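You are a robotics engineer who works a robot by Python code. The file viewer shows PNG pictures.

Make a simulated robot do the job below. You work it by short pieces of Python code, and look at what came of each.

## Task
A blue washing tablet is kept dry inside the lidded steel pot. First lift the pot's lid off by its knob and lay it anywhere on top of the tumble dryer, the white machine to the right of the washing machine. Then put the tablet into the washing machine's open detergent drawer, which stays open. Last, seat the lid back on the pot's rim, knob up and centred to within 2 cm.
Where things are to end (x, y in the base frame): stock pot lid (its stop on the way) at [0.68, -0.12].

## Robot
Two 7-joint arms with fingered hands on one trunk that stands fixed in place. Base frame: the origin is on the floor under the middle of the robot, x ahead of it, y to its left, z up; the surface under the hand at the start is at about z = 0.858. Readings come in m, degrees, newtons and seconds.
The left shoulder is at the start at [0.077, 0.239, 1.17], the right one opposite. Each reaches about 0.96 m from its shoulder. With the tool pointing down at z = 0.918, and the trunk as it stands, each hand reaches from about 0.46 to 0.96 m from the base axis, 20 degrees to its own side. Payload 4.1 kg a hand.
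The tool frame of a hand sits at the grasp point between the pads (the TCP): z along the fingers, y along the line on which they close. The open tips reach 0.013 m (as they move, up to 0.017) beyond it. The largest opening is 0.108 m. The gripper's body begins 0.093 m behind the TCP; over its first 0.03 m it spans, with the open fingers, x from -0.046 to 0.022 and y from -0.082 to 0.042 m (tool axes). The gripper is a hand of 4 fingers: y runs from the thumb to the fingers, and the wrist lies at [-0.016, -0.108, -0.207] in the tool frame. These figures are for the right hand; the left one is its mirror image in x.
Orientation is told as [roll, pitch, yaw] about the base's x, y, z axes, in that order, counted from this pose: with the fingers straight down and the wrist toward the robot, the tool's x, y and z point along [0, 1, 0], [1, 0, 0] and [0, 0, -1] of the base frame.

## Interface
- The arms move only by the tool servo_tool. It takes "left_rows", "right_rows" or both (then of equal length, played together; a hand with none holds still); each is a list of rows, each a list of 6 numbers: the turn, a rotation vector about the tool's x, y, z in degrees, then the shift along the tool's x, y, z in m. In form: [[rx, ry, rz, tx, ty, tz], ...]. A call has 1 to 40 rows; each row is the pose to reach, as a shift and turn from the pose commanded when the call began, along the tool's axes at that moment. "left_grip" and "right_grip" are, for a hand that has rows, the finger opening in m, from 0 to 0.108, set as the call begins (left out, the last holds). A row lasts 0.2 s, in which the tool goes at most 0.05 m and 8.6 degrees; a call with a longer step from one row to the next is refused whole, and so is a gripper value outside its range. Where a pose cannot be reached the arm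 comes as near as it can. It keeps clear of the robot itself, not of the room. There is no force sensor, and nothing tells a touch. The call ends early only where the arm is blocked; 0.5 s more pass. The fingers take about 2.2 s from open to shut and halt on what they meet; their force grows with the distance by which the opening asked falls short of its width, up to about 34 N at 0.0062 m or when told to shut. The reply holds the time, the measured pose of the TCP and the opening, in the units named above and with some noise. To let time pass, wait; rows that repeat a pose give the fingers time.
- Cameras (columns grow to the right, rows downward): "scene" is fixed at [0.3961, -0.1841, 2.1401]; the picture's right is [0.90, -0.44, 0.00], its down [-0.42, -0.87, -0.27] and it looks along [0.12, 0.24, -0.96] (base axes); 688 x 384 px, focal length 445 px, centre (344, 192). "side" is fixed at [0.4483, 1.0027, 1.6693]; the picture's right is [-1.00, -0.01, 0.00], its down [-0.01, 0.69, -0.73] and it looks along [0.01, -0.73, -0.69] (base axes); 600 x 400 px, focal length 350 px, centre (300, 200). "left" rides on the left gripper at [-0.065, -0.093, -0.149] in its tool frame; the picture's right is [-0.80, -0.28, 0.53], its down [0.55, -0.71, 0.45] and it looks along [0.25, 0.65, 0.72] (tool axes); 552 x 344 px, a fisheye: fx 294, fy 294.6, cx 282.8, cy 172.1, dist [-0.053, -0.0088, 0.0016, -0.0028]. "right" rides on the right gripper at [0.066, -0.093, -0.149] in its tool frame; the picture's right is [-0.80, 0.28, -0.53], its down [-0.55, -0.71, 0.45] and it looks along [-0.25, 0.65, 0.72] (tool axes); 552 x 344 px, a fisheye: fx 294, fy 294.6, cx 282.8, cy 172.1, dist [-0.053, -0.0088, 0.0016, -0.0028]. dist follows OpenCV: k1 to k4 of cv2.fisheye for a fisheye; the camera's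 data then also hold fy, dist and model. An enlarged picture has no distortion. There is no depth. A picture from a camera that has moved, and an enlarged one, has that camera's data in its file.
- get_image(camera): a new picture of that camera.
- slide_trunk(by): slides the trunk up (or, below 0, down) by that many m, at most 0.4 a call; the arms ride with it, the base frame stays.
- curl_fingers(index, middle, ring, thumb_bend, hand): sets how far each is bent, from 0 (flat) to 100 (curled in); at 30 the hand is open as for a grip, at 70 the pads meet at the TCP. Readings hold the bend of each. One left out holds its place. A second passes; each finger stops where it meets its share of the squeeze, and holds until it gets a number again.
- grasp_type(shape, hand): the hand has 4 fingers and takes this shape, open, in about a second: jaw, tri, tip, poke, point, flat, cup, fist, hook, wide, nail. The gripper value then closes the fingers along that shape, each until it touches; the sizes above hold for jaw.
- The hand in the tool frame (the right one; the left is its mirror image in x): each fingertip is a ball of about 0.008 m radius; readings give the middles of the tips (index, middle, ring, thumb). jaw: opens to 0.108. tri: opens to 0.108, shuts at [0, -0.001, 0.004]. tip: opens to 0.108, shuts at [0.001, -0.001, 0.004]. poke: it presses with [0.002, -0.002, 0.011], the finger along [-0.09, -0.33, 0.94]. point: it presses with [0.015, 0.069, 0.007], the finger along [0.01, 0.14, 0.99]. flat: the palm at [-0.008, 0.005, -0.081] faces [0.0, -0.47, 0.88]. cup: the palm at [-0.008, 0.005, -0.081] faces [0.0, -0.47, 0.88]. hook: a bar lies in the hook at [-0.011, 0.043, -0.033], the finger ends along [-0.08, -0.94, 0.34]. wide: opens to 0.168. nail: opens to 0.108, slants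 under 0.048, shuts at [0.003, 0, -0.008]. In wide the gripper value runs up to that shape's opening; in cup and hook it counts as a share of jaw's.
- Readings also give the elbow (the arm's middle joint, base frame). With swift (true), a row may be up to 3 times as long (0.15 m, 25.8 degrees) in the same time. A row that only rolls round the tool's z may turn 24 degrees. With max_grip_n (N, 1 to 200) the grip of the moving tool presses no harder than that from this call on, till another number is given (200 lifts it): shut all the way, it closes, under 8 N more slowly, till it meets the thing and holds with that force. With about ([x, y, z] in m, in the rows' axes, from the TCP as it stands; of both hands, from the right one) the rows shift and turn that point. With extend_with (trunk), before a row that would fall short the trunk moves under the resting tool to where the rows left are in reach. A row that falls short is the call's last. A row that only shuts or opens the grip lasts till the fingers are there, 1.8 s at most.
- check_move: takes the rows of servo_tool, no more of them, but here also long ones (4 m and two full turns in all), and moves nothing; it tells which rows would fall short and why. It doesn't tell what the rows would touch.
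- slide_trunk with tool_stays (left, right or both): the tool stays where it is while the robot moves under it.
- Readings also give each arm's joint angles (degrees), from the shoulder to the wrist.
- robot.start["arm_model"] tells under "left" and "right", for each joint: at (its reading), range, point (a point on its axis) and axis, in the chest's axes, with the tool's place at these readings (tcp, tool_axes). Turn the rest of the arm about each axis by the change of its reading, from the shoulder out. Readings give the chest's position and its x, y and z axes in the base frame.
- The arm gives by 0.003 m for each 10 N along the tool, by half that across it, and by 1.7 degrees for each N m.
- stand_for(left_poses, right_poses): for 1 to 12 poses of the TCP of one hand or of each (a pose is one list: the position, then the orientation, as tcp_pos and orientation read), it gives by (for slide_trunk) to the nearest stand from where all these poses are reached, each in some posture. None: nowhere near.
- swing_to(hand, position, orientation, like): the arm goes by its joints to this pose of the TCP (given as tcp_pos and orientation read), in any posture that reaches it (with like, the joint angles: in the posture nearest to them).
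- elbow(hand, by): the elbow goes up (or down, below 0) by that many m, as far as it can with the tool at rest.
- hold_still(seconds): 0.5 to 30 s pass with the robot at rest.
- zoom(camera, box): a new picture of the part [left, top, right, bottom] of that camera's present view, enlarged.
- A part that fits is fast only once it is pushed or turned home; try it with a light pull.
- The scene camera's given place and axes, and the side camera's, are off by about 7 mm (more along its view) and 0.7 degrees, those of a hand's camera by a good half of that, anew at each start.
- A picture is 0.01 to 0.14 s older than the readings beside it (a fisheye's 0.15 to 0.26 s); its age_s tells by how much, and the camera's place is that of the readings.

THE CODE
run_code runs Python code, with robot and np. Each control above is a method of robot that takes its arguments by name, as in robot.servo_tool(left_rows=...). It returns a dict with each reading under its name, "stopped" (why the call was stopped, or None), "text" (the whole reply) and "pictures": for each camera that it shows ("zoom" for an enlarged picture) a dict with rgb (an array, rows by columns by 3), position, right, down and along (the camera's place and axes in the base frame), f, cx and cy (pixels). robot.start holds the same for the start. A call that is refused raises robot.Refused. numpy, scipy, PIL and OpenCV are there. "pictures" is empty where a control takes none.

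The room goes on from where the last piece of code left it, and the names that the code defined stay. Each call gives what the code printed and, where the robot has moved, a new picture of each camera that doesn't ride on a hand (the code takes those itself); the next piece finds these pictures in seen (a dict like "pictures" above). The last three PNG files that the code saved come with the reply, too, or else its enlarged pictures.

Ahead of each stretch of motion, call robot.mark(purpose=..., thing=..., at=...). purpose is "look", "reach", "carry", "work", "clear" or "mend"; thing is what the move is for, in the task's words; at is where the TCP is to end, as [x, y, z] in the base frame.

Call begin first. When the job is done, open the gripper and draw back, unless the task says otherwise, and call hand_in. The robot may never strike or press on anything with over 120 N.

Request:
begin()

```text
The code runs in /workdir/runs/start0.
time: 0.0
left_tcp_pos: [0.3648, 0.3243, 1.2999]
left_orientation: [0.0, 0.1, 0.0]
left_opening: 0.1075
left_shape: jaw
left_bend: [30.0, 30.0, 30.0, 30.0]
left_fingertips: [[-0.0089, 0.0615, 0.004], [0.0097, 0.0613, 0.0042], [0.0272, 0.0615, 0.0004], [0.0069, -0.061, 0.0017]]
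left_joint angles: [20.0, 115.4, 30.4, 113.6, -66.0, 91.1, -140.7]
left_elbow: [0.0783, 0.577, 1.3538]
right_tcp_pos: [0.5275, -0.0395, 1.2968]
right_orientation: [-0.1, 0.2, -0.1]
right_opening: 0.1075
right_shape: jaw
right_bend: [30.0, 30.0, 30.0, 30.0]
right_fingertips: [[0.0088, 0.0608, 0.0037], [-0.0099, 0.0617, 0.004], [-0.0276, 0.062, 0.0001], [-0.0073, -0.0611, 0.0013]]
right_joint angles: [108.9, 50.5, -52.6, 118.7, 90.1, -107.1, 91.0]
right_elbow: [0.401, -0.3754, 1.3719]
trunk travel left (down, up): [-0.675, 0.265]
chest position: [0.0027, 0.002, 1.1671]
chest axes: [[1.0, -0.0002, -0.0028], [0.0002, 1.0, -0.0012], [0.0028, 0.0012, 1.0]]
at 0 s; pictures: scene, side
```

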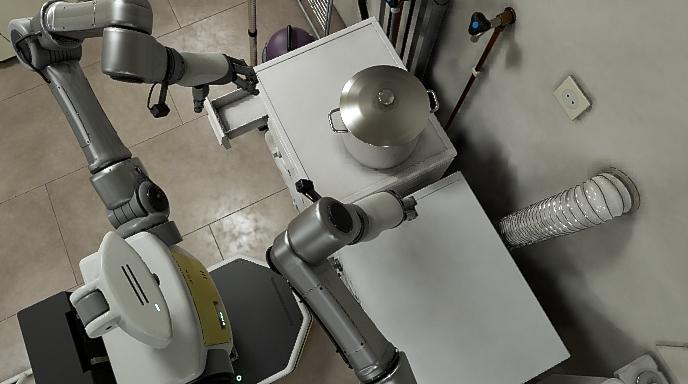

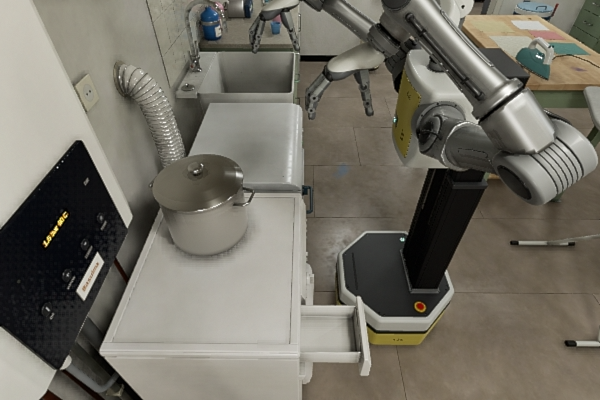

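```python
import numpy as np, cv2
from PIL import Image
S=robot.start
print(S.keys())
for k,v in S['pictures'].items():
    print(k,{a:b for a,b in v.items() if a!='rgb'})
print(S['arm_model'])
z1=robot.zoom(camera='scene',box=[320,50,450,180])
z2=robot.zoom(camera='side',box=[140,140,270,270])
z3=robot.zoom(camera='side',box=[280,280,390,390])
for z in (z1,z2,z3):
    p=z['pictures']['zoom']; print(p['rgb'].shape,{a:b for a,b in p.items() if a!='rgb'})
```

```text
dict_keys(['stopped', 'text', 'time', 'left_tcp_pos', 'left_orientation', 'left_opening', 'left_shape', 'left_bend', 'left_fingertips', 'left_joint angles', 'left_elbow', 'right_tcp_pos', 'right_orientation', 'right_opening', 'right_shape', 'right_bend', 'right_fingertips', 'right_joint angles', 'right_elbow', 'trunk travel left (down, up)', 'chest position', 'chest axes', 'pictures', 'arm_model'])
scene {'position': array([ 0.3961, -0.1841,  2.1401]), 'right': array([ 0.8994, -0.4372,  0.    ]), 'down': array([-0.421 , -0.8661, -0.2697]), 'along': array([ 0.1179,  0.2426, -0.9629]), 'f': 444.6, 'cx': 344.0, 'cy': 192.0, 'age_s': 0.071}
right {'position': array([0.4335, 0.0269, 1.4466]), 'right': array([ 0.2845, -0.7968,  0.5331]), 'down': array([-0.706 , -0.5503, -0.4457]), 'along': array([ 0.6485, -0.2494, -0.7191]), 'f': 294.0, 'cx': 282.8, 'cy': 172.1, 'fy': 294.6, 'dist': array([-0.053 , -0.0088,  0.0016, -0.0028]), 'model': 'fisheye', 'age_s': 0.212}
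left {'position': array([0.2704, 0.2599, 1.4493]), 'right': array([-0.2834, -0.7984, -0.5312]), 'down': array([-0.706 ,  0.5486, -0.4478]), 'along': array([ 0.6491,  0.2482, -0.7192]), 'f': 294.0, 'cx': 282.8, 'cy': 172.1, 'fy': 294.6, 'dist': array([-0.053 , -0.0088,  0.0016, -0.0028]), 'model': 'fisheye', 'age_s': 0.245}
side {'position': array([0.4483, 1.0027, 1.6693]), 'right': array([-0.9999, -0.0131,  0.    ]), 'down': array([-0.009 ,  0.6873, -0.7263]), 'along': array([ 0.0095, -0.7262, -0.6874]), 'f': 349.5, 'cx': 300.0, 'cy': 200.0, 'age_s': 0.092}
{'left': {'at': [20.01, 115.41, 30.43, 113.63, -65.97, 91.13, -140.69], 'range': [[-66.0, 170.0], [-23.0, 147.0], [-147.0, 147.0], [2.0, 144.0], [-164.0, 164.0], [-115.0, 115.0], [-172.0, 172.0]], 'point': [[0.0667, 0.1642, 0.0007], [0.0741, 0.2374, 0.0021], [0.0684, 0.3414, 0.0505], [0.075, 0.5747, 0.186], [0.1454, 0.5301, 0.2582], [0.2479, 0.3373, 0.3416], [0.2812, 0.3373, 0.2978]], 'axis': [[0.0008, -0.955, -0.2967], [0.9387, -0.1015, 0.3294], [0.0501, -0.9053, -0.4218], [0.7694, 0.3043, -0.5616], [-0.6034, 0.6344, -0.4831], [0.5045, 0.7729, 0.3849], [-0.6056, -0.0011, 0.7958]], 'slides': [False, False, False, False, False, False, False], 'tcp': [0.3571, 0.3214, 0.1351], 'tool_axes': [[0.0004, 1.0, 0.0017], [1.0, -0.0004, 0.0047], [0.0047, 0.0017, -1.0]]}, 'right': {'at': [108.91, 50.48, -52.59, 118.72, 90.05, -107.12, 90.99], 'range': [[-66.0, 170.0], [-23.0, 147.0], [-147.0, 147.0], [2.0, 144.0], [-164.0, 164.0], [-115.0, 115.0], [-172.0, 172.0]], 'point': [[0.0667, -0.1671, 0.0003], [0.0872, -0.2322, 0.0278], [0.1779, -0.2833, 0.0763], [0.3962, -0.3759, 0.205], [0.4011, -0.2745, 0.248], [0.41, -0.059, 0.3382], [0.4432, -0.0589, 0.2944]], 'axis': [[-0.0008, -0.9557, 0.2943], [0.3266, -0.2785, -0.9032], [0.7896, -0.4448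, 0.4227], [-0.575, -0.2959, 0.7628], [-0.1916, 0.9551, 0.2261], [0.7959, 0.0164, 0.6052], [0.6053, 0.0015, -0.796]], 'slides': [False, False, False, False, False, False, False], 'tcp': [0.5191, -0.0424, 0.1318], 'tool_axes': [[-0.0003, 1.0, 0.0017], [1.0, 0.0003, 0.0043], [0.0043, 0.0017, -1.0]]}}
(384, 688, 3) {'position': array([ 0.3961, -0.1841,  2.1401]), 'right': array([ 0.8994, -0.4372,  0.    ]), 'down': array([-0.421 , -0.8661, -0.2697]), 'along': array([ 0.1179,  0.2426, -0.9629]), 'f': 1313.2, 'cx': 222.9, 'cy': 419.4, 'age_s': 0.071}
(400, 600, 3) {'position': array([0.4483, 1.0027, 1.6693]), 'right': array([-0.9999, -0.0131,  0.    ]), 'down': array([-0.009 ,  0.6873, -0.7263]), 'along': array([ 0.0095, -0.7262, -0.6874]), 'f': 1075.5, 'cx': 592.3, 'cy': 184.6, 'age_s': 0.092}
(400, 600, 3) {'position': array([0.4483, 1.0027, 1.6693]), 'right': array([-0.9999, -0.0131,  0.    ]), 'down': array([-0.009 ,  0.6873, -0.7263]), 'along': array([ 0.0095, -0.7262, -0.6874]), 'f': 1271.0, 'cx': 172.7, 'cy': -290.9, 'age_s': 0.092}
at 0 s; pictures: 002_zoom.png, 003_zoom.png, 004_zoom.png
```

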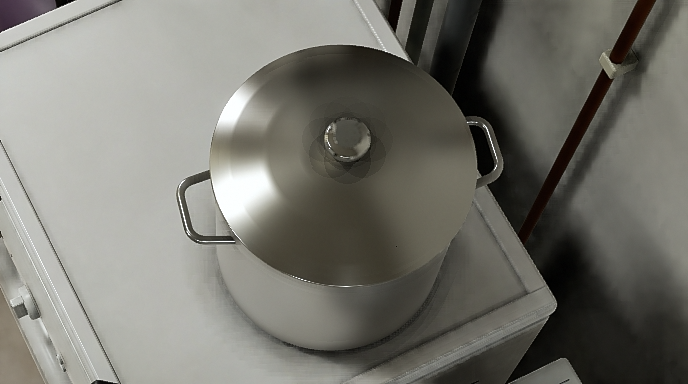

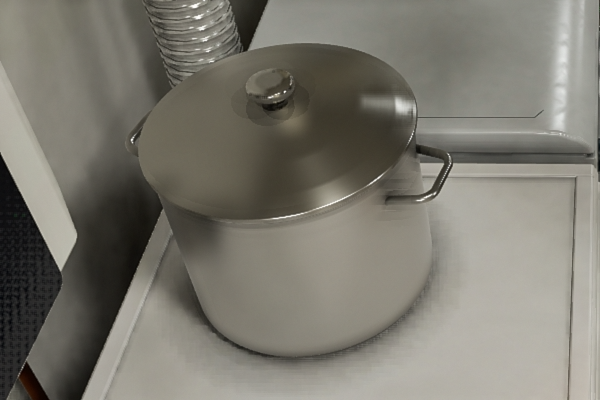

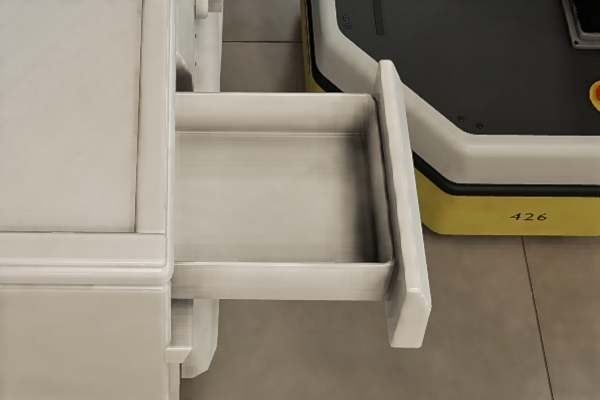

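```python
from scipy.spatial.transform import Rotation as Rot
def ray(p,u,v):
    if p.get('model')=='fisheye':
        K=np.array([[p['f'],0,p['cx']],[0,p['fy'],p['cy']],[0,0,1.]])
        x,y=cv2.fisheye.undistortPoints(np.array([[[u,v]]],float),K,np.array(p['dist'],float))[0,0]
    else:
        x=(u-p['cx'])/p['f']; y=(v-p['cy'])/p['f']
    d=x*np.array(p['right'])+y*np.array(p['down'])+np.array(p['along'])
    return np.array(p['position']),d/np.linalg.norm(d)
def onz(p,u,v,z):
    o,d=ray(p,u,v); return o+d*(z-o[2])/d[2]
def tri(*obs):
    A=np.zeros((3,3));b=np.zeros(3);rs=[ray(*o) for o in obs]
    for o,d in rs:
        M=np.eye(3)-np.outer(d,d);A+=M;b+=M@o
    X=np.linalg.solve(A,b)
    return X,[round(float(np.linalg.norm(np.cross(X-o,d))),4) for o,d in rs]
def proj(p,X):
    X=np.atleast_2d(np.array(X,float))-np.array(p['position'])
    c=np.stack([X@np.array(p['right']),X@np.array(p['down']),X@np.array(p['along'])],1)
    if p.get('model')=='fisheye':
        r=np.hypot(c[:,0],c[:,1]);th=np.arctan2(r,c[:,2]);k=p['dist']
        td=th*(1+k[0]*th**2+k[1]*th**4+k[2]*th**6+k[3]*th**8)
        return np.stack([p['cx']+p['f']*td*c[:,0]/r,p['cy']+p['fy']*td*c[:,1]/r],1)
    return np.stack([p['cx']+p['f']*c[:,0]/c[:,2],p['cy']+p['f']*c[:,1]/c[:,2]],1)
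def save(p,name,s=1):
    im=Image.fromarray(p['rgb'] if isinstance(p,dict) else p)
    if s!=1: im=im.resize((int(im.width*s),int(im.height*s)),Image.LANCZOS)
    im.save(name)
np.set_printoptions(precision=4,suppress=True)
Z1,Z2,Z3=[z['pictures']['zoom'] for z in (z1,z2,z3)]
P0=S['pictures']
print('knob top',tri((Z1,348,138),(Z2,270,82)))
print('washer corner near-left front',tri((P0['scene'],254,68),(P0['side'],299,350)))
print('washer corner left back',tri((P0['scene'],375,17),(P0['side'],102,346)))
print('washer corner right back',tri((P0['scene'],457,153),(P0['side'],163,198)))
print('dryer left back',onz(P0['scene'],460,171,0.858),'right back',tri((P0['scene'],570,356),(P0['side'],210,103)))
save(P0['left'],'l.png',2);save(P0['right'],'r.png',2)
z4=robot.zoom(camera='scene',box=[195,75,285,160])['pictures']['zoom']; save(z4,'z4.png')
```

```text
knob top (array([0.7379, 0.2646, 1.09  ]), [0.0009, 0.0009])
washer corner near-left front (array([0.4644, 0.6485, 0.8499]), [0.0091, 0.0091])
washer corner left back (array([0.9179, 0.6472, 0.8532]), [0.0015, 0.0015])
washer corner right back (array([0.9388, 0.1076, 0.8243]), [0.0052, 0.0052])
dryer left back [0.8987 0.0445 0.858 ] right back (array([ 0.907 , -0.5489,  0.8445]), [0.001, 0.001])
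at 0 s; pictures: l.png, r.png, z4.png
```

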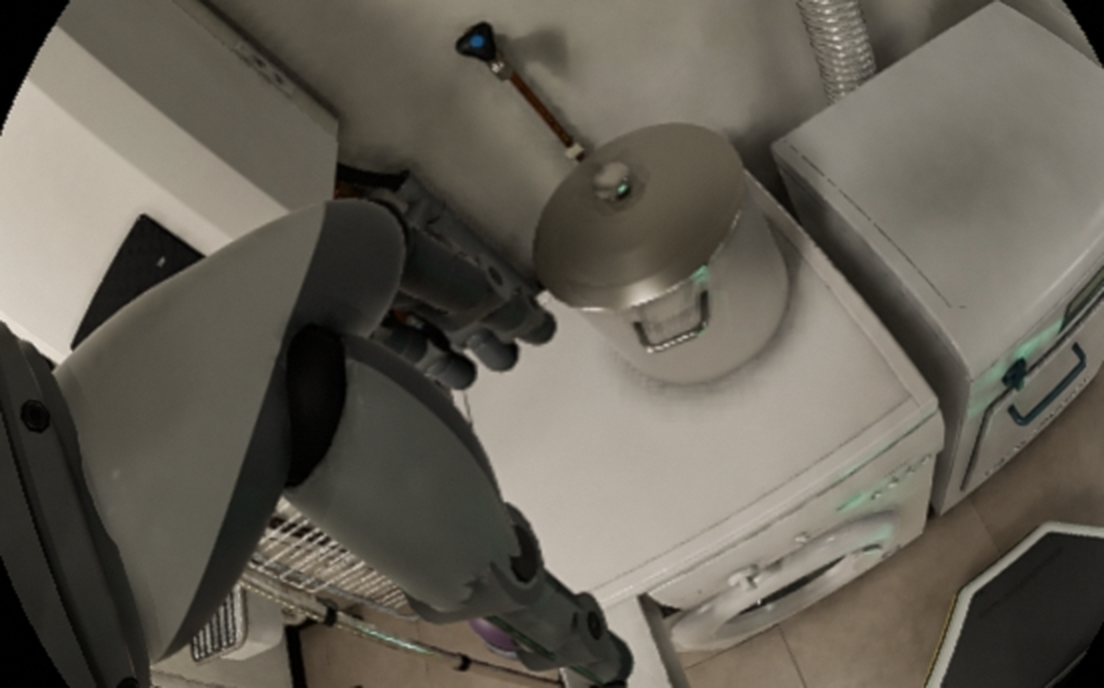

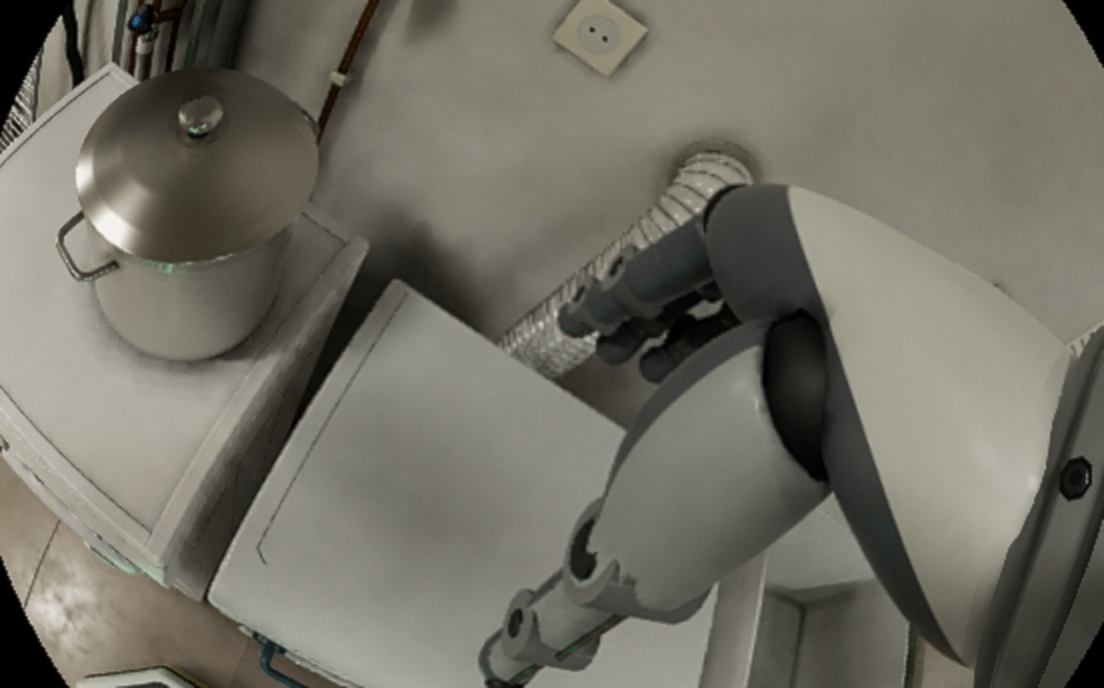

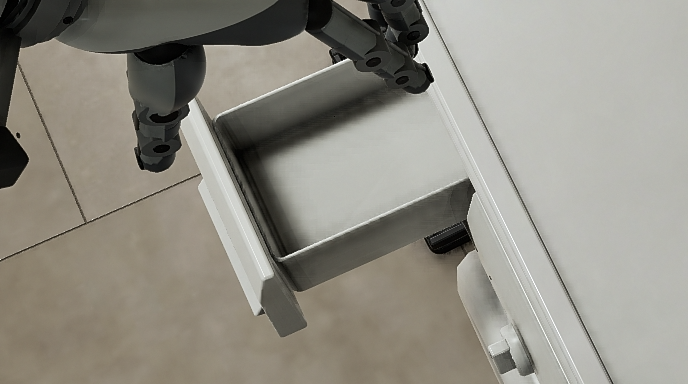

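```python
Z4=z4
Z5=robot.zoom(camera='scene',box=[366,77,406,117])['pictures']['zoom']
Z6=robot.zoom(camera='side',box=[175,150,220,185])['pictures']['zoom']
Z7=robot.zoom(camera='right',box=[70,35,130,85])['pictures']['zoom']
for z in (Z5,Z6,Z7): print({a:b for a,b in z.items() if a!='rgb'})
```

```text
{'position': array([ 0.3961, -0.1841,  2.1401]), 'right': array([ 0.8994, -0.4372,  0.    ]), 'down': array([-0.421 , -0.8661, -0.2697]), 'along': array([ 0.1179,  0.2426, -0.9629]), 'f': 4267.7, 'cx': -59.2, 'cy': 1104.0, 'age_s': 0.071}
{'position': array([0.4483, 1.0027, 1.6693]), 'right': array([-0.9999, -0.0131,  0.    ]), 'down': array([-0.009 ,  0.6873, -0.7263]), 'along': array([ 0.0095, -0.7262, -0.6874]), 'f': 3994.7, 'cx': 1471.4, 'cy': 571.4, 'age_s': 0.092}
{'position': array([0.4335, 0.0269, 1.4466]), 'right': array([ 0.2845, -0.7968,  0.5331]), 'down': array([-0.706 , -0.5503, -0.4457]), 'along': array([ 0.6485, -0.2494, -0.7191]), 'f': 1191.6, 'cx': 1277.0, 'cy': 892.8, 'age_s': 0.212}
at 0 s; pictures: 006_zoom.png, 007_zoom.png, 008_zoom.png
```

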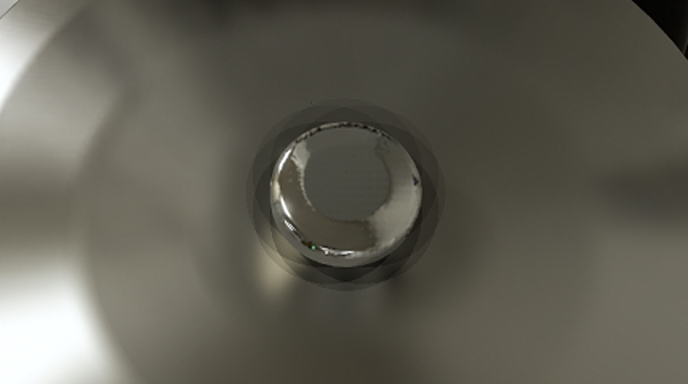

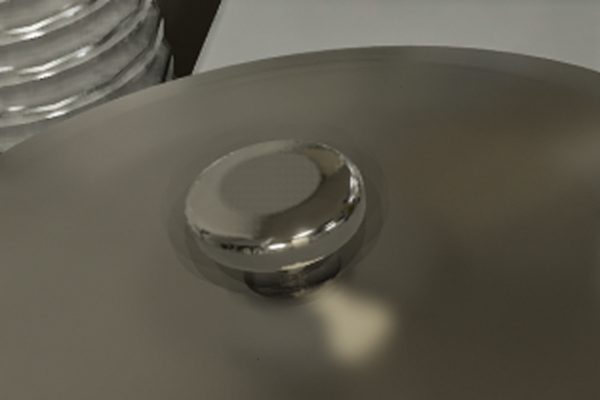

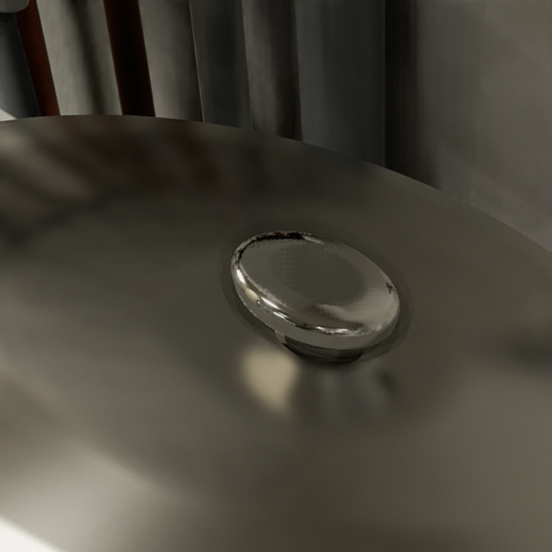

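```python
Z8=robot.zoom(camera='left',box=[280,65,335,115])['pictures']['zoom']
Z9=robot.zoom(camera='left',box=[255,50,405,200])['pictures']['zoom']
Z10=robot.zoom(camera='right',box=[20,25,180,190])['pictures']['zoom']
print(tri((Z5,347,192),(Z6,275,203),(Z7,315,290)))
print(tri((Z5,347,192),(Z7,315,290)))
print(tri((Z6,275,203),(Z7,315,290)))
print(tri((Z5,347,192),(Z6,275,203)))
K=tri((Z5,347,192),(Z6,275,203),(Z7,315,290))[0]
for z,w in ((Z5,152),(Z6,182)):
    print(w/z['f']*((K-z['position'])@z['along']))
```

```text
(array([0.7336, 0.2733, 1.0929]), [0.0104, 0.0023, 0.0108])
(array([0.7293, 0.2699, 1.0984]), [0.0104, 0.0104])
(array([0.7304, 0.2816, 1.0977]), [0.003, 0.003])
(array([0.7383, 0.2653, 1.0868]), [0.0007, 0.0007])
0.041284393738321074
0.04230842550242553
at 0 s; pictures: 009_zoom.png, 010_zoom.png, 011_zoom.png
```

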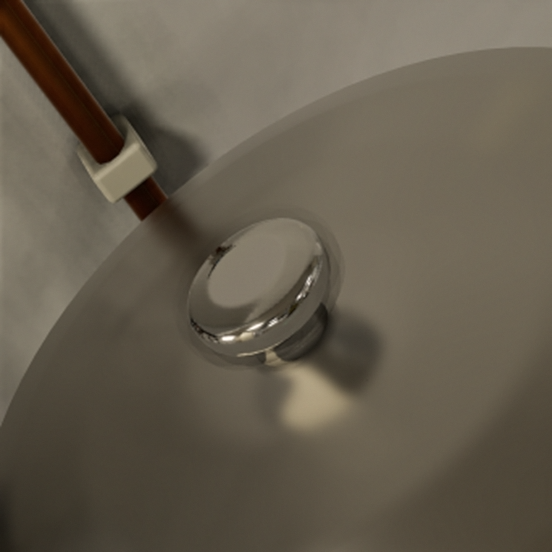

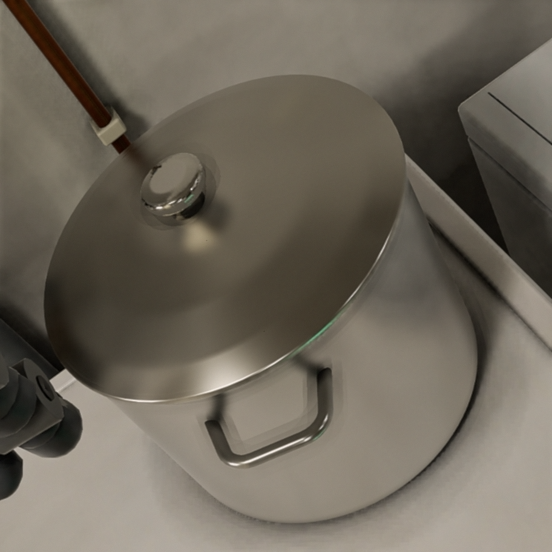

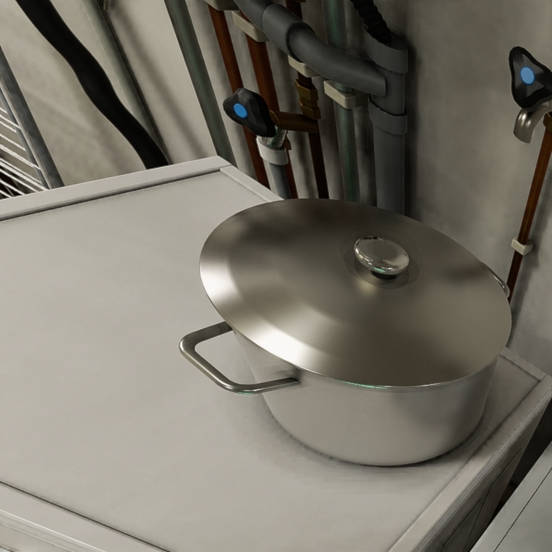

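```python
Z8,Z9,Z10
print(tri((Z8,259,288),(Z7,315,290)))
print(tri((Z8,259,288),(Z7,315,290),(Z6,275,203),(Z5,347,192)))
from scipy.optimize import least_squares
rim={'scene':(Z1,[(210,160),(222,112),(260,68),(340,45),(410,62),(460,107),(477,165),(465,222),(420,268),(345,286),(280,272),(232,229)]),
'side':(Z2,[(138,150),(152,112),(200,70),(290,43),(360,50),(405,82),(417,120),(400,162),(340,205),(250,224),(180,210),(148,182)]),
'left':(Z9,[(44,300),(60,235),(100,177),(190,105),(295,74),(370,98),(405,160),(390,235),(340,315),(260,375),(150,402),(75,377)]),
'right':(Z10,[(200,265),(215,230),(260,205),(310,199),(400,213),(470,252),(511,315),(490,362),(400,387),(320,372),(250,338),(215,302)])}
for k,(p,pts) in rim.items():
    for z in (1.03,1.04,1.05):
        X=np.array([onz(p,u,v,z)[:2] for u,v in pts])
        r=least_squares(lambda c:np.hypot(*(X-c[:2]).T)-c[2],[.73,.27,.12])
        print(k,z,r.x,np.std(r.fun).round(4))
```

```text
(array([0.7185, 0.2739, 1.1066]), [0.0004, 0.0004])
(array([0.7337, 0.2736, 1.0933]), [0.0011, 0.0105, 0.002, 0.0107])
scene 1.03 [0.7413 0.2695 0.1241] 0.0007
scene 1.04 [0.7382 0.2654 0.123 ] 0.0007
scene 1.05 [0.7351 0.2613 0.1219] 0.0007
side 1.03 [0.7444 0.2513 0.1263] 0.0014
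side 1.04 [0.7398 0.263  0.1243] 0.0013
side 1.05 [0.7351 0.2748 0.1223] 0.0013
left 1.03 [0.7576 0.275  0.1301] 0.0008
left 1.04 [0.746  0.2746 0.127 ] 0.0008
left 1.05 [0.7344 0.2742 0.1239] 0.0008
right 1.03 [0.7464 0.2964 0.1308] 0.0009
right 1.04 [0.7389 0.2899 0.1277] 0.0009
right 1.05 [0.7314 0.2835 0.1245] 0.0008
at 0 s; pictures: none, as the robot has not moved
```

```python
R0=np.array([[0,1,0],[1,0,0],[0,0,-1.]]).T
def Rof(o): return Rot.from_euler('xyz',o,degrees=True).as_matrix()@R0
def oof(R): return Rot.from_matrix(R@R0.T).as_euler('xyz',degrees=True)
def tips(r,h): return np.array(r[h+'_tcp_pos'])+np.array(r[h+'_fingertips'])@Rof(r[h+'_orientation']).T
def zm(cam,box): return robot.zoom(camera=cam,box=[int(b) for b in box])['pictures']['zoom']
def draw(p,X,col=(255,0,0),rad=None,im=None):
    im=p['rgb'].copy() if im is None else im
    X=np.atleast_2d(X)
    for x,(u,v) in zip(X,proj(p,X)):
        if abs(u)>5000 or abs(v)>5000: continue
        cv2.circle(im,(int(round(u)),int(round(v))),1,col,-1)
        if rad: cv2.circle(im,(int(round(u)),int(round(v))),int(round(rad*p['f']/np.linalg.norm(x-p['position']))),col,1)
    return im
def mosaic(ims,name,n=2):
    H=max(i.shape[0] for i in ims);W=max(i.shape[1] for i in ims)
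    rows=(len(ims)+n-1)//n
    M=np.zeros((H*rows,W*n,3),np.uint8)
    for k,i in enumerate(ims): M[(k//n)*H:(k//n)*H+i.shape[0],(k%n)*W:(k%n)*W+i.shape[1]]=i
    Image.fromarray(M).save(name)
TL,TR=tips(S,'left'),tips(S,'right')
A1=zm('side',[295,70,385,130]);A2=zm('side',[235,5,325,65]);A3=zm('scene',[185,55,275,120]);A4=zm('scene',[370,180,440,230])
mosaic([draw(A1,TL,rad=.008),draw(A2,TR,rad=.008),draw(A3,TL,rad=.008),draw(A4,TR,rad=.008)],'m1.png')
A5=zm('right',[225,130,365,344]);A6=zm('left',[190,130,330,344])
mosaic([draw(A5,TR,rad=.008),draw(A6,TL,rad=.008)],'m2.png')
for a,T in ((A1,TL),(A2,TR),(A3,TL),(A4,TR),(A5,TR),(A6,TL)): print(a['rgb'].shape,proj(a,T).round(0).tolist())
```

```text
(400, 600, 3) [[129.0, 247.0], [131.0, 277.0], [131.0, 294.0], [515.0, 267.0]]
(400, 600, 3) [[142.0, 290.0], [144.0, 274.0], [147.0, 251.0], [423.0, 271.0]]
(384, 688, 3) [[482.0, 200.0], [461.0, 158.0], [441.0, 114.0], [142.0, 297.0]]
(384, 688, 3) [[288.0, 150.0], [325.0, 213.0], [361.0, 270.0], [-112.0, 408.0]]
(552, 552, 3) [[265.0, 70.0], [307.0, 98.0], [351.0, 120.0], [188.0, 465.0]]
(552, 552, 3) [[319.0, 65.0], [279.0, 94.0], [235.0, 116.0], [398.0, 455.0]]
at 0 s; pictures: m1.png, m2.png
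```

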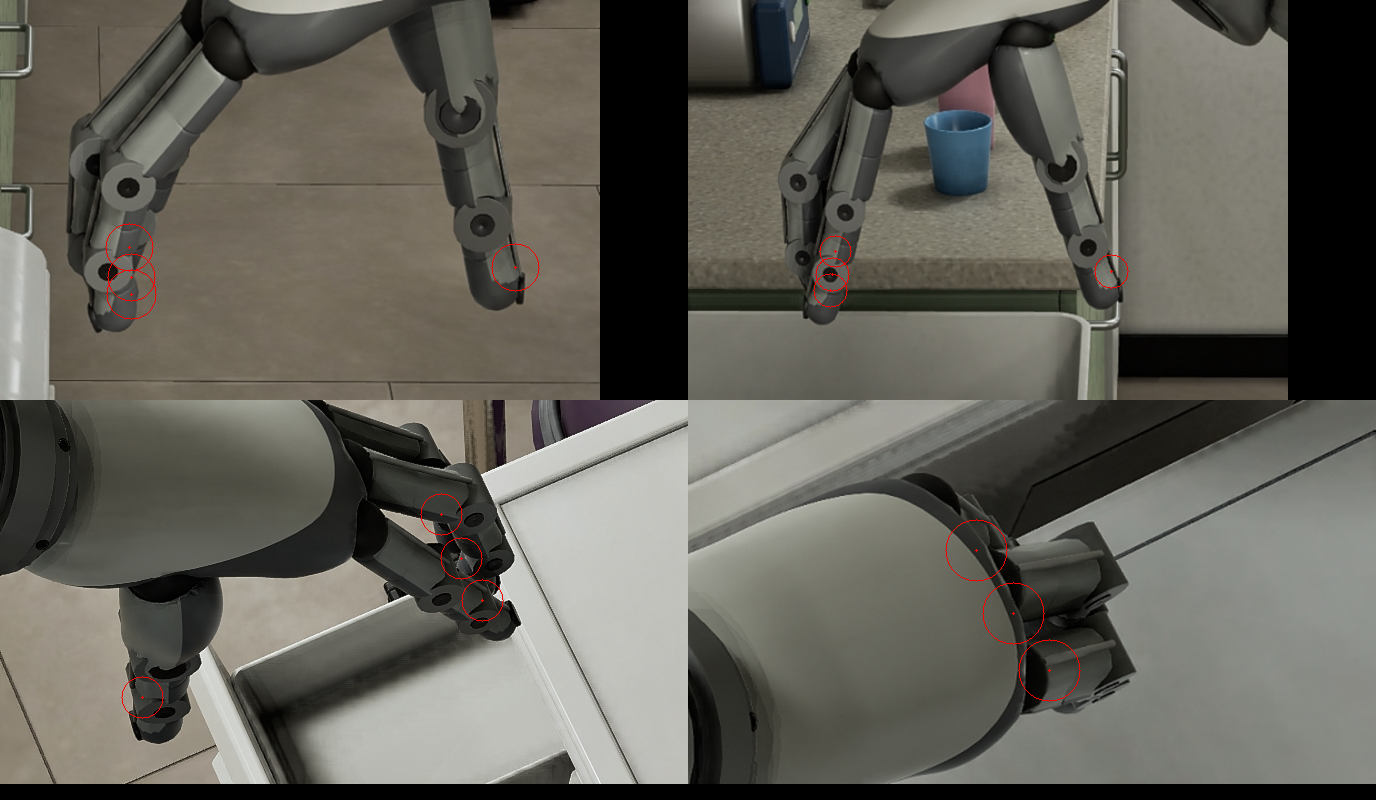

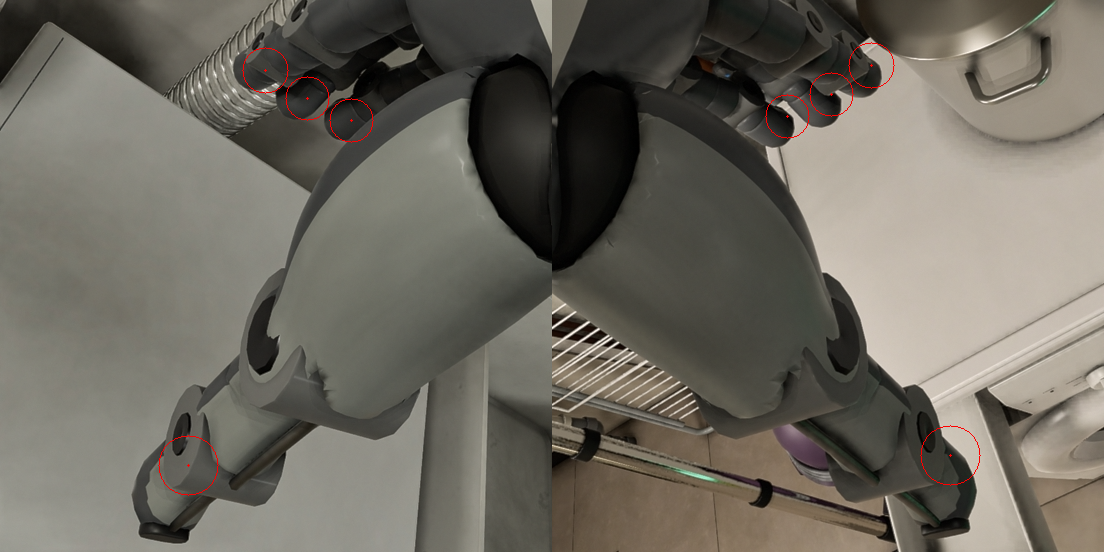

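```python
def zc(cam,X,half,P=None):
    p=(P or P0)[cam];u,v=proj(p,X)[0];H,W=p['rgb'].shape[:2]
    return zm(cam,[max(0,u-half),max(0,v-half),min(W,u+half),min(H,v+half)])
valve=tri((P0['scene'],477,24),(Z10,527,76))[0];sock=tri((P0['scene'],572,98),(P0['right'],299,17))[0]
print(valve,sock)
B={}
B['v']=[zc(c,valve,25) for c in ('scene','left','right')]
B['s']=[zc(c,sock,25) for c in ('scene','side','right')]
B['d']=[zc(c,[.9,.05,.858],25) for c in ('scene','left','right')]
mosaic([z['rgb'] for z in B['v']],'m1.png',3);mosaic([z['rgb'] for z in B['s']],'m2.png',3);mosaic([z['rgb'] for z in B['d']],'m3.png',3)
```

```text
[0.9833 0.3007 1.2105] [1.1035 0.0365 1.184 ]
Traceback (most recent call last):
  File "code7", line 8, in <module>
    B['v']=[zc(c,valve,25) for c in ('scene','left','right')]
            ~~^^^^^^^^^^^^
  File "code7", line 4, in zc
    return zm(cam,[max(0,u-half),max(0,v-half),min(W,u+half),min(H,v+half)])
  File "code6", line 6, in zm
    def zm(cam,box): return robot.zoom(camera=cam,box=[int(b) for b in box])['pictures']['zoom']
                            ~~~~~~~~~~^^^^^^^^^^^^^^^^^^^^^^^^^^^^^^^^^^^^^^
Refused: -11 is not a number from 0 to 344
at 0 s; pictures: 018_zoom.png, 019_zoom.png
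```

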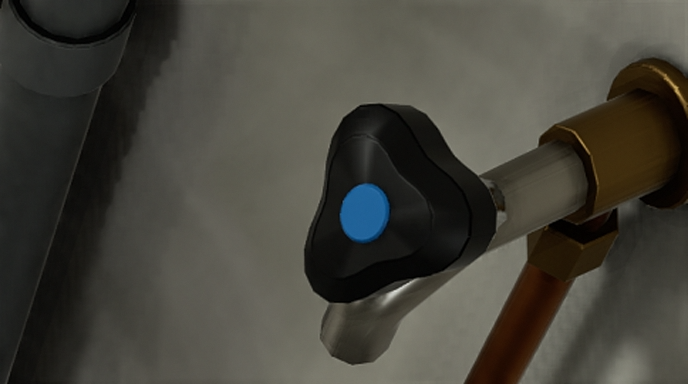

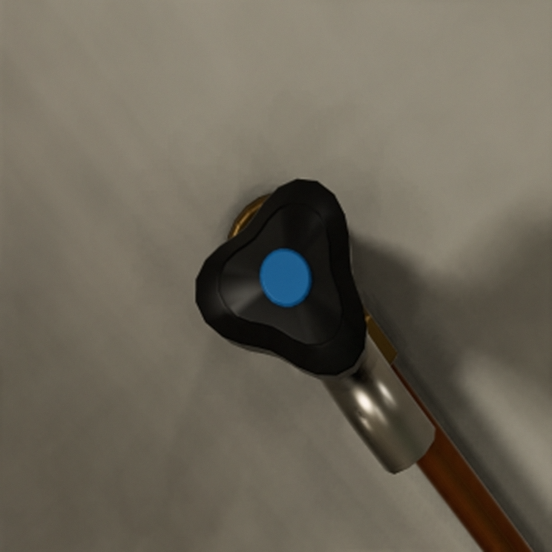

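```python
B['v']=[zc(c,valve,25) for c in ('scene','left')]
B['s']=[zc(c,sock,25) for c in ('scene','side','right')]
B['d']=[zc(c,[.9,.05,.858],25) for c in ('scene','left','right')]
B['w']=[zc(c,[.918,.647,.858],25) for c in ('scene','side','right')]
mosaic([z['rgb'] for z in B['w']],'m1.png',3);mosaic([z['rgb'] for z in B['s']],'m2.png',3);mosaic([z['rgb'] for z in B['d']],'m3.png',3)
```

```text
at 0 s; pictures: none, as the robot has not moved
```

View /workdir/runs/start0

```text
23M	/workdir/runs/start0
592K	/workdir/runs/start0/l.png
884K	/workdir/runs/start0/m1.png
792K	/workdir/runs/start0/m2.png
856K	/workdir/runs/start0/m3.png
4.0K	/workdir/runs/start0/now.json
11M	/workdir/runs/start0/pics
4.0K	/workdir/runs/start0/pics/000_left.json
240K	/workdir/runs/start0/pics/000_left.png
4.0K	/workdir/runs/start0/pics/000_right.json
232K	/workdir/runs/start0/pics/000_right.png
4.0K	/workdir/runs/start0/pics/000_scene.json
368K	/workdir/runs/start0/pics/000_scene.png
4.0K	/workdir/runs/start0/pics/000_side.json
328K	/workdir/runs/start0/pics/000_side.png
4.0K	/workdir/runs/start0/pics/001_scene.json
368K	/workdir/runs/start0/pics/001_scene.png
4.0K	/workdir/runs/start0/pics/001_side.json
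328K	/workdir/runs/start0/pics/001_side.png
4.0K	/workdir/runs/start0/pics/002_zoom.json
316K	/workdir/runs/start0/pics/002_zoom.png
4.0K	/workdir/runs/start0/pics/003_zoom.json
272K	/workdir/runs/start0/pics/003_zoom.png
4.0K	/workdir/runs/start0/pics/004_zoom.json
252K	/workdir/runs/start0/pics/004_zoom.png
4.0K	/workdir/runs/start0/pics/005_zoom.json
316K	/workdir/runs/start0/pics/005_zoom.png
4.0K	/workdir/runs/start0/pics/006_zoom.json
264K	/workdir/runs/start0/pics/006_zoom.png
4.0K	/workdir/runs/start0/pics/007_zoom.json
248K	/workdir/runs/start0/pics/007_zoom.png
4.0K	/workdir/runs/start0/pics/008_zoom.json
304K	/workdir/runs/start0/pics/008_zoom.png
4.0K	/workdir/runs/start0/pics/009_zoom.json
308K	/workdir/runs/start0/pics/009_zoom.png
4.0K	/workdir/runs/start0/pics/010_zoom.json
336K	/workdir/runs/start0/pics/010_zoom.png
4.0K	/workdir/runs/start0/pics/011_zoom.json
368K	/workdir/runs/start0/pics/011_zoom.png
4.0K	/workdir/runs/start0/pics/012_zoom.json
264K	/workdir/runs/start0/pics/012_zoom.png
4.0K	/workdir/runs/start0/pics/013_zoom.json
280K	/workdir/runs/start0/pics/013_zoom.png
4.0K	/workdir/runs/start0/pics/014_zoom.json
324K	/workdir/runs/start0/pics/014_zoom.png
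4.0K	/workdir/runs/start0/pics/015_zoom.json
288K	/workdir/runs/start0/pics/015_zoom.png
4.0K	/workdir/runs/start0/pics/016_zoom.json
336K	/workdir/runs/start0/pics/016_zoom.png
4.0K	/workdir/runs/start0/pics/017_zoom.json
372K	/workdir/runs/start0/pics/017_zoom.png
4.0K	/workdir/runs/start0/pics/018_zoom.json
284K	/workdir/runs/start0/pics/018_zoom.png
4.0K	/workdir/runs/start0/pics/019_zoom.json
308K	/workdir/runs/start0/pics/019_zoom.png
4.0K	/workdir/runs/start0/pics/020_zoom.json
284K	/workdir/runs/start0/pics/020_zoom.png
4.0K	/workdir/runs/start0/pics/021_zoom.json
316K	/workdir/runs/start0/pics/021_zoom.png
4.0K	/workdir/runs/start0/pics/022_zoom.json
272K	/workdir/runs/start0/pics/022_zoom.png
4.0K	/workdir/runs/start0/pics/023_zoom.json
240K	/workdir/runs/start0/pics/023_zoom.png
4.0K	/workdir/runs/start0/pics/024_zoom.json
316K	/workdir/runs/start0/pics/024_zoom.png
4.0K	/workdir/runs/start0/pics/025_zoom.json
280K	/workdir/runs/start0/pics/025_zoom.png
4.0K	/workdir/runs/start0/pics/026_zoom.json
308K	/workdir/runs/start0/pics/026_zoom.png
4.0K	/workdir/runs/start0/pics/027_zoom.json
308K	/workdir/runs/start0/pics/027_zoom.png
4.0K	/workdir/runs/start0/pics/028_zoom.json
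292K	/workdir/runs/start0/pics/028_zoom.png
4.0K	/workdir/runs/start0/pics/029_zoom.json
264K	/workdir/runs/start0/pics/029_zoom.png
4.0K	/workdir/runs/start0/pics/030_zoom.json
352K	/workdir/runs/start0/pics/030_zoom.png
0	/workdir/runs/start0/printed.txt
572K	/workdir/runs/start0/r.png
308K	/workdir/runs/start0/z4.png
```

View /workdir/runs/start0/m1.png

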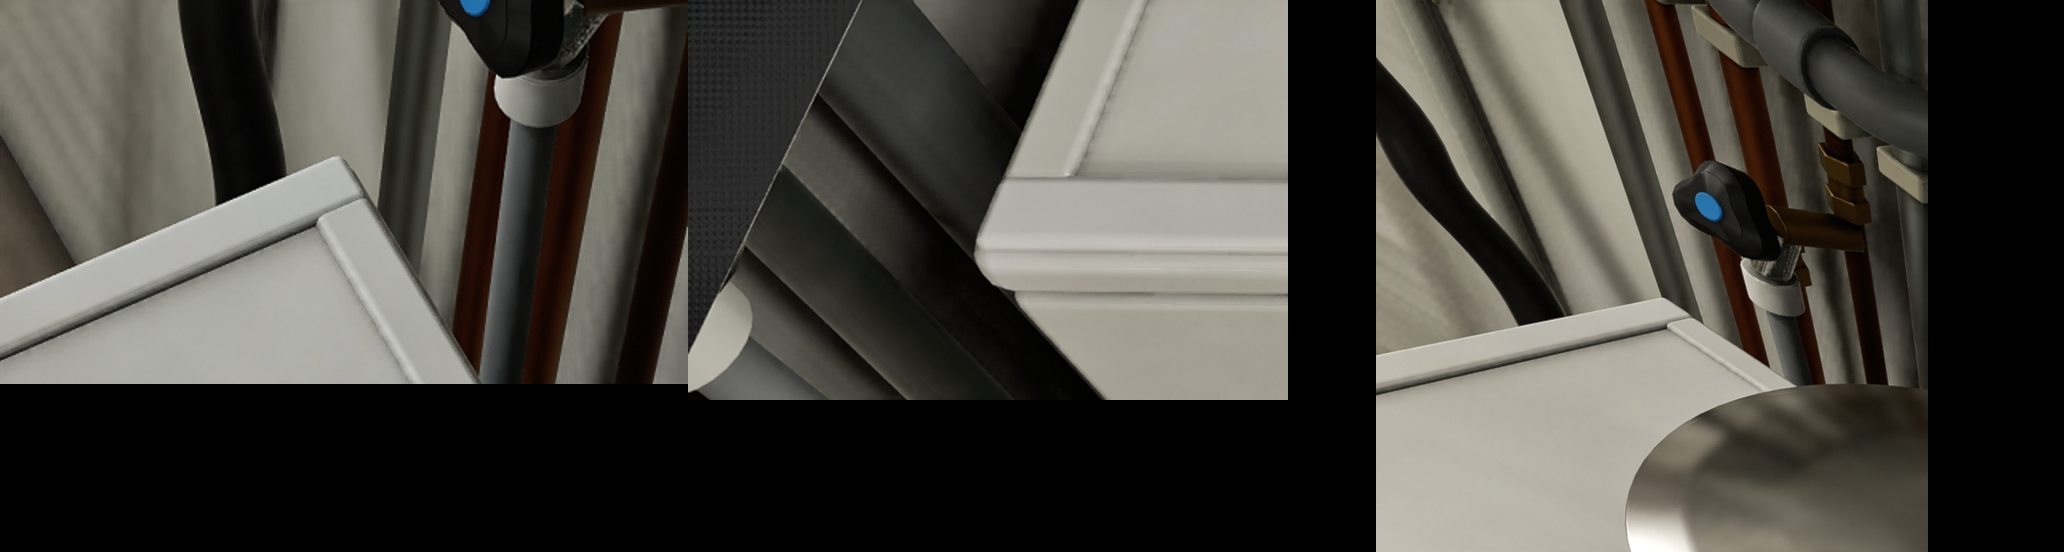

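View /workdir/runs/start0/m2.png

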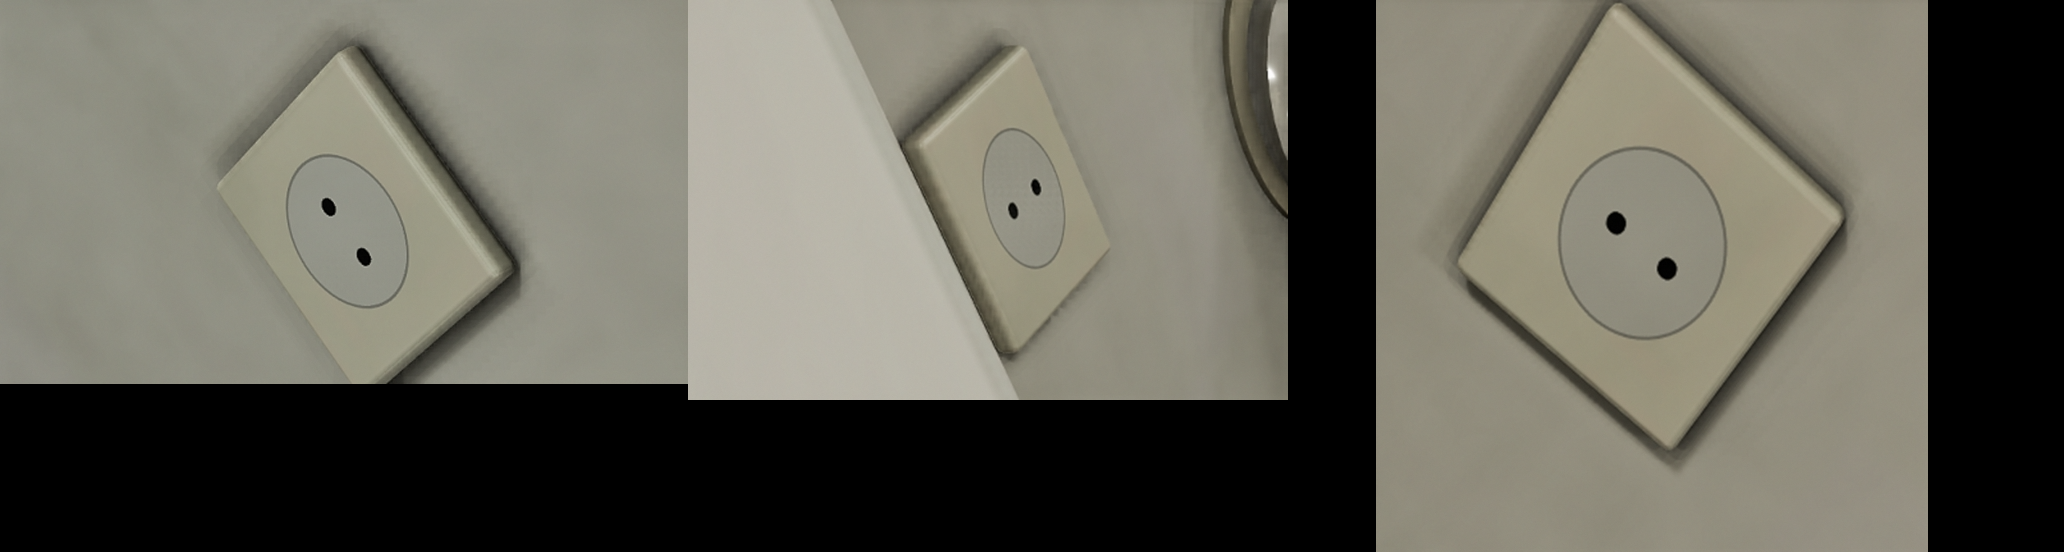

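View /workdir/runs/start0/m3.png

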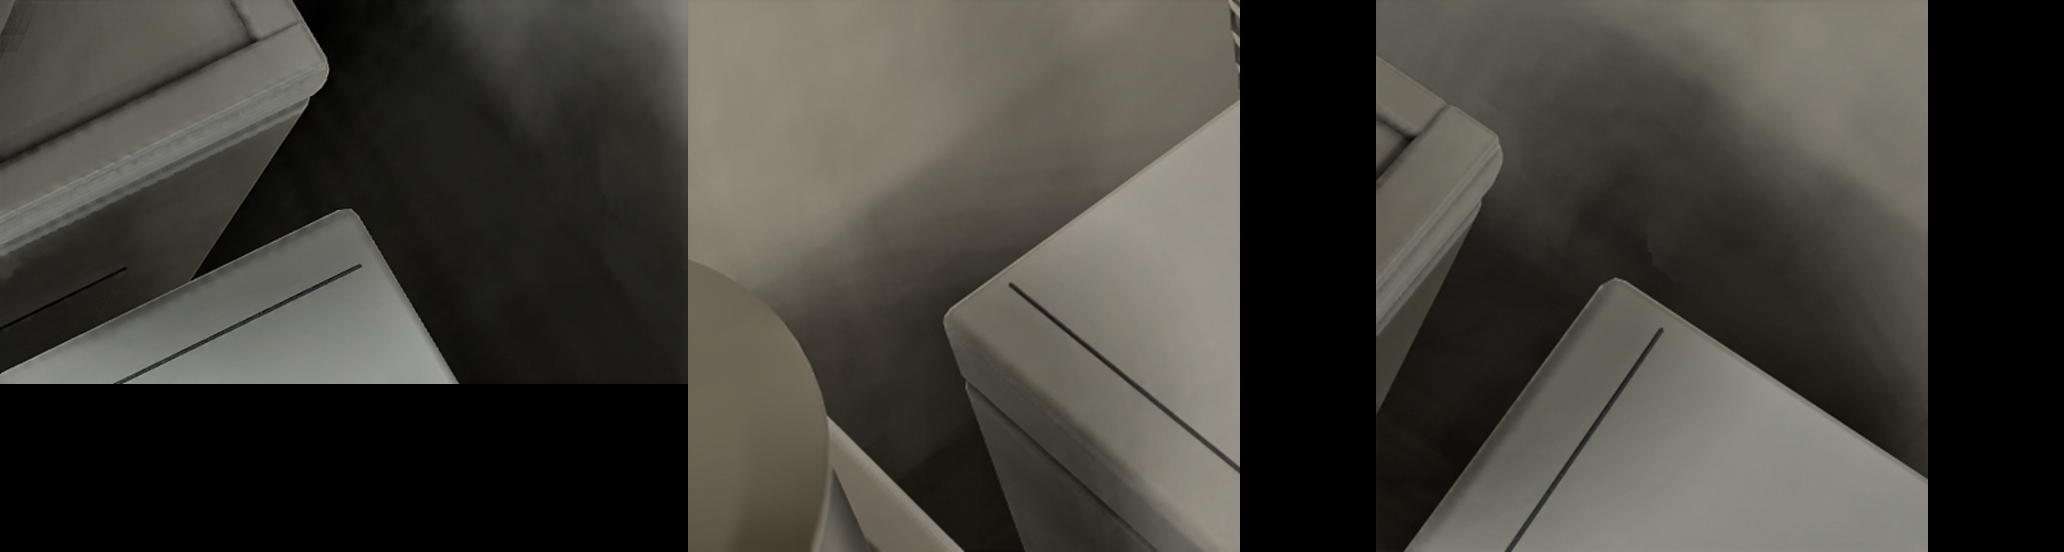

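```python
CAMS=['scene','side','left','right']
def corr(p,e):
    q=dict(p);M=np.stack([p['right'],p['down'],p['along']],1)
    U,_,Vt=np.linalg.svd(M);M=U@Vt
    q['position']=np.array(p['position'])+M@e[:3]
    M2=M@Rot.from_rotvec(e[3:]).as_matrix()
    q['right'],q['down'],q['along']=M2.T
    return q
OBS=[]  # cam, pic, u, v, id or known point, sigma(m)
def ob(c,p,u,v,i,s=0.0007): OBS.append((c,p,u,v,i,s))
ob('side',A1,115,312,TL[2],.002);ob('side',A1,493,288,TL[3],.002)
ob('side',A2,133,307,TR[0],.002);ob('side',A2,414,292,TR[3],.002)
ob('scene',A3,498,222,TL[0],.002);ob('scene',A3,158,322,TL[3],.002)
for k,(u,v) in enumerate([(258,72),(303,99),(349,120),(165,503)]): ob('right',A5,u,v,TR[k],.002 if k<3 else .005)
for k,(u,v) in enumerate([(310,77),(266,106),(222,127),(396,497)]): ob('left',A6,u,v,TL[k],.002 if k<3 else .005)
ob('scene',Z5,347,192,'knob',.001);ob('side',Z6,275,203,'knob',.001);ob('right',Z7,315,290,'knob',.001);ob('left',Z8,259,288,'knob',.001)
ob('scene',B['v'][0],364,212,'valve');ob('left',B['v'][1],285,278,'valve');ob('right',Z10,527,76,'valve')
ob('scene',B['s'][0],328,207,'s1');ob('side',B['s'][1],1013-688,211,'s1');ob('right',B['s'][2],1616-1376,223,'s1')
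ob('scene',B['s'][0],364,257,'s2');ob('side',B['s'][1],1036-688,187,'s2');ob('right',B['s'][2],1667-1376,269,'s2')
ob('scene',B['d'][0],361,266,'dl');ob('left',B['d'][1],1010-688,285,'dl');ob('right',B['d'][2],1662-1376,329,'dl')
ob('scene',B['w'][0],318,217,'wl',.0015);ob('side',B['w'][1],1070-688,177,'wl',.0015);ob('right',B['w'][2],1668-1376,324,'wl',.0015)
ob('scene',B['d'][0],256,41,'wr',.0015);ob('right',B['d'][2],1416-1376,137,'wr',.0015)
ob('scene',B['w'][0],475,0,'v2',.002);ob('right',B['w'][2],1708-1376,206,'v2',.001)
RIM=[(k,p,pts) for k,(p,pts) in rim.items()]
def BA(verbose=True,extra=None):
    ids=sorted({o[4] for o in OBS if isinstance(o[4],str)})
    X0=[tri(*[(o[1],o[2],o[3]) for o in OBS if isinstance(o[4],str) and o[4]==i])[0] for i in ids]
    sig=np.array([[.005,.005,.009,.008,.008,.008]]*2+[[.003,.003,.005,.0045,.0045,.0045]]*2)
    def f(x,parts=False):
        E=x[:24].reshape(4,6);L=x[24:28];X=x[28:].reshape(-1,3);r=[(E/sig).ravel()]
        for c,p,u,v,i,s in OBS:
            q=corr(p,E[CAMS.index(c)]);o,d=ray(q,u,v);Y=X[ids.index(i)] if isinstance(i,str) else i
            r.append(np.cross(Y-o,d)/s)
        for c,p,pts in RIM:
            q=corr(p,E[CAMS.index(c)])
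            r.append([(np.hypot(*(onz(q,u,v,L[2])[:2]-L[:2]))-L[3])/.002 for u,v in pts])
        r.append((X[ids.index('knob')][:2]-L[:2])/.001)
        r.append([(X[ids.index('wl')][2]-X[ids.index('wr')][2])/.001])
        return r if parts else np.concatenate(r)
    s=least_squares(f,np.concatenate([np.zeros(24),[.725,.275,1.06,.121],np.ravel(X0)]))
    C=np.sqrt(np.diag(np.linalg.inv(s.jac.T@s.jac)))
    E=s.x[:24].reshape(4,6);X=dict(zip(ids,s.x[28:].reshape(-1,3)))
    if verbose:
        print(E);print('lid',s.x[24:28],C[24:28],'cost',s.cost)
        for k,i in enumerate(ids): print(i,X[i],C[28+3*k:31+3*k])
        print([ (o[0],o[4] if isinstance(o[4],str) else 'tip',round(float(np.linalg.norm(r)*o[5]*1000),1)) for o,r in zip(OBS,f(s.x,True)[1:])])
    return dict(zip(CAMS,E)),X,s.x[24:28]
E,X,L=BA()
```

```text
[[ 0.0001  0.0003  0.0036  0.0084 -0.0072  0.0015]
 [ 0.0042 -0.0038 -0.0032  0.0021  0.001  -0.0015]
 [ 0.0025 -0.0036  0.0047 -0.     -0.001  -0.0008]
 [ 0.0017 -0.0007  0.0077 -0.0021  0.0041  0.0016]]
lid [0.7308 0.2719 1.055  0.1218] [0.002  0.0012 0.0022 0.0006] cost 17.418069230355705
dl [0.8826 0.0348 0.8654] [0.0033 0.0018 0.0041]
knob [0.7305 0.2719 1.0985] [0.002  0.0012 0.002 ]
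s1 [1.0848 0.0456 1.1923] [0.0036 0.0018 0.0022]
s2 [1.0849 0.0266 1.1923] [0.0036 0.0018 0.0023]
v2 [0.9548 0.6588 0.921 ] [0.0055 0.0057 0.006 ]
valve [0.9765 0.2991 1.213 ] [0.0033 0.0016 0.0021]
wl [0.8909 0.6395 0.8666] [0.0037 0.003  0.0042]
wr [0.8919 0.134  0.8666] [0.0036 0.0019 0.0043]
[('side', 'tip', 0.6), ('side', 'tip', 1.5), ('side', 'tip', 0.3), ('side', 'tip', 1.5), ('scene', 'tip', 0.5), ('scene', 'tip', 1.0), ('right', 'tip', 0.7), ('right', 'tip', 0.6), ('right', 'tip', 0.6), ('right', 'tip', 3.6), ('left', 'tip', 1.1), ('left', 'tip', 1.8), ('left', 'tip', 1.5), ('left', 'tip', 2.9), ('scene', 'knob', 0.5), ('side', 'knob', 0.8), ('right', 'knob', 1.1), ('left', 'knob', 0.5), ('scene', 'valve', 0.1), ('left', 'valve', 0.2), ('right', 'valve', 0.3), ('scene', 's1', 0.1), ('side', 's1', 0.2), ('right', 's1', 0.2), ('scene', 's2', 0.1), ('side', 's2', 0.1), ('right', 's2', 0.1), ('scene', 'dl', 0.2), ('left', 'dl', 0.2), ('right', 'dl', 0.1), ('scene', 'wl', 0.3), ('side', 'wl', 0.4), ('right', 'wl', 0.1), ('scene', 'wr', 0.2), ('right', 'wr', 0.2), ('scene', 'v2', 1.8), ('right', 'v2', 0.5)]
at 0 s; pictures: none, as the robot has not moved
```

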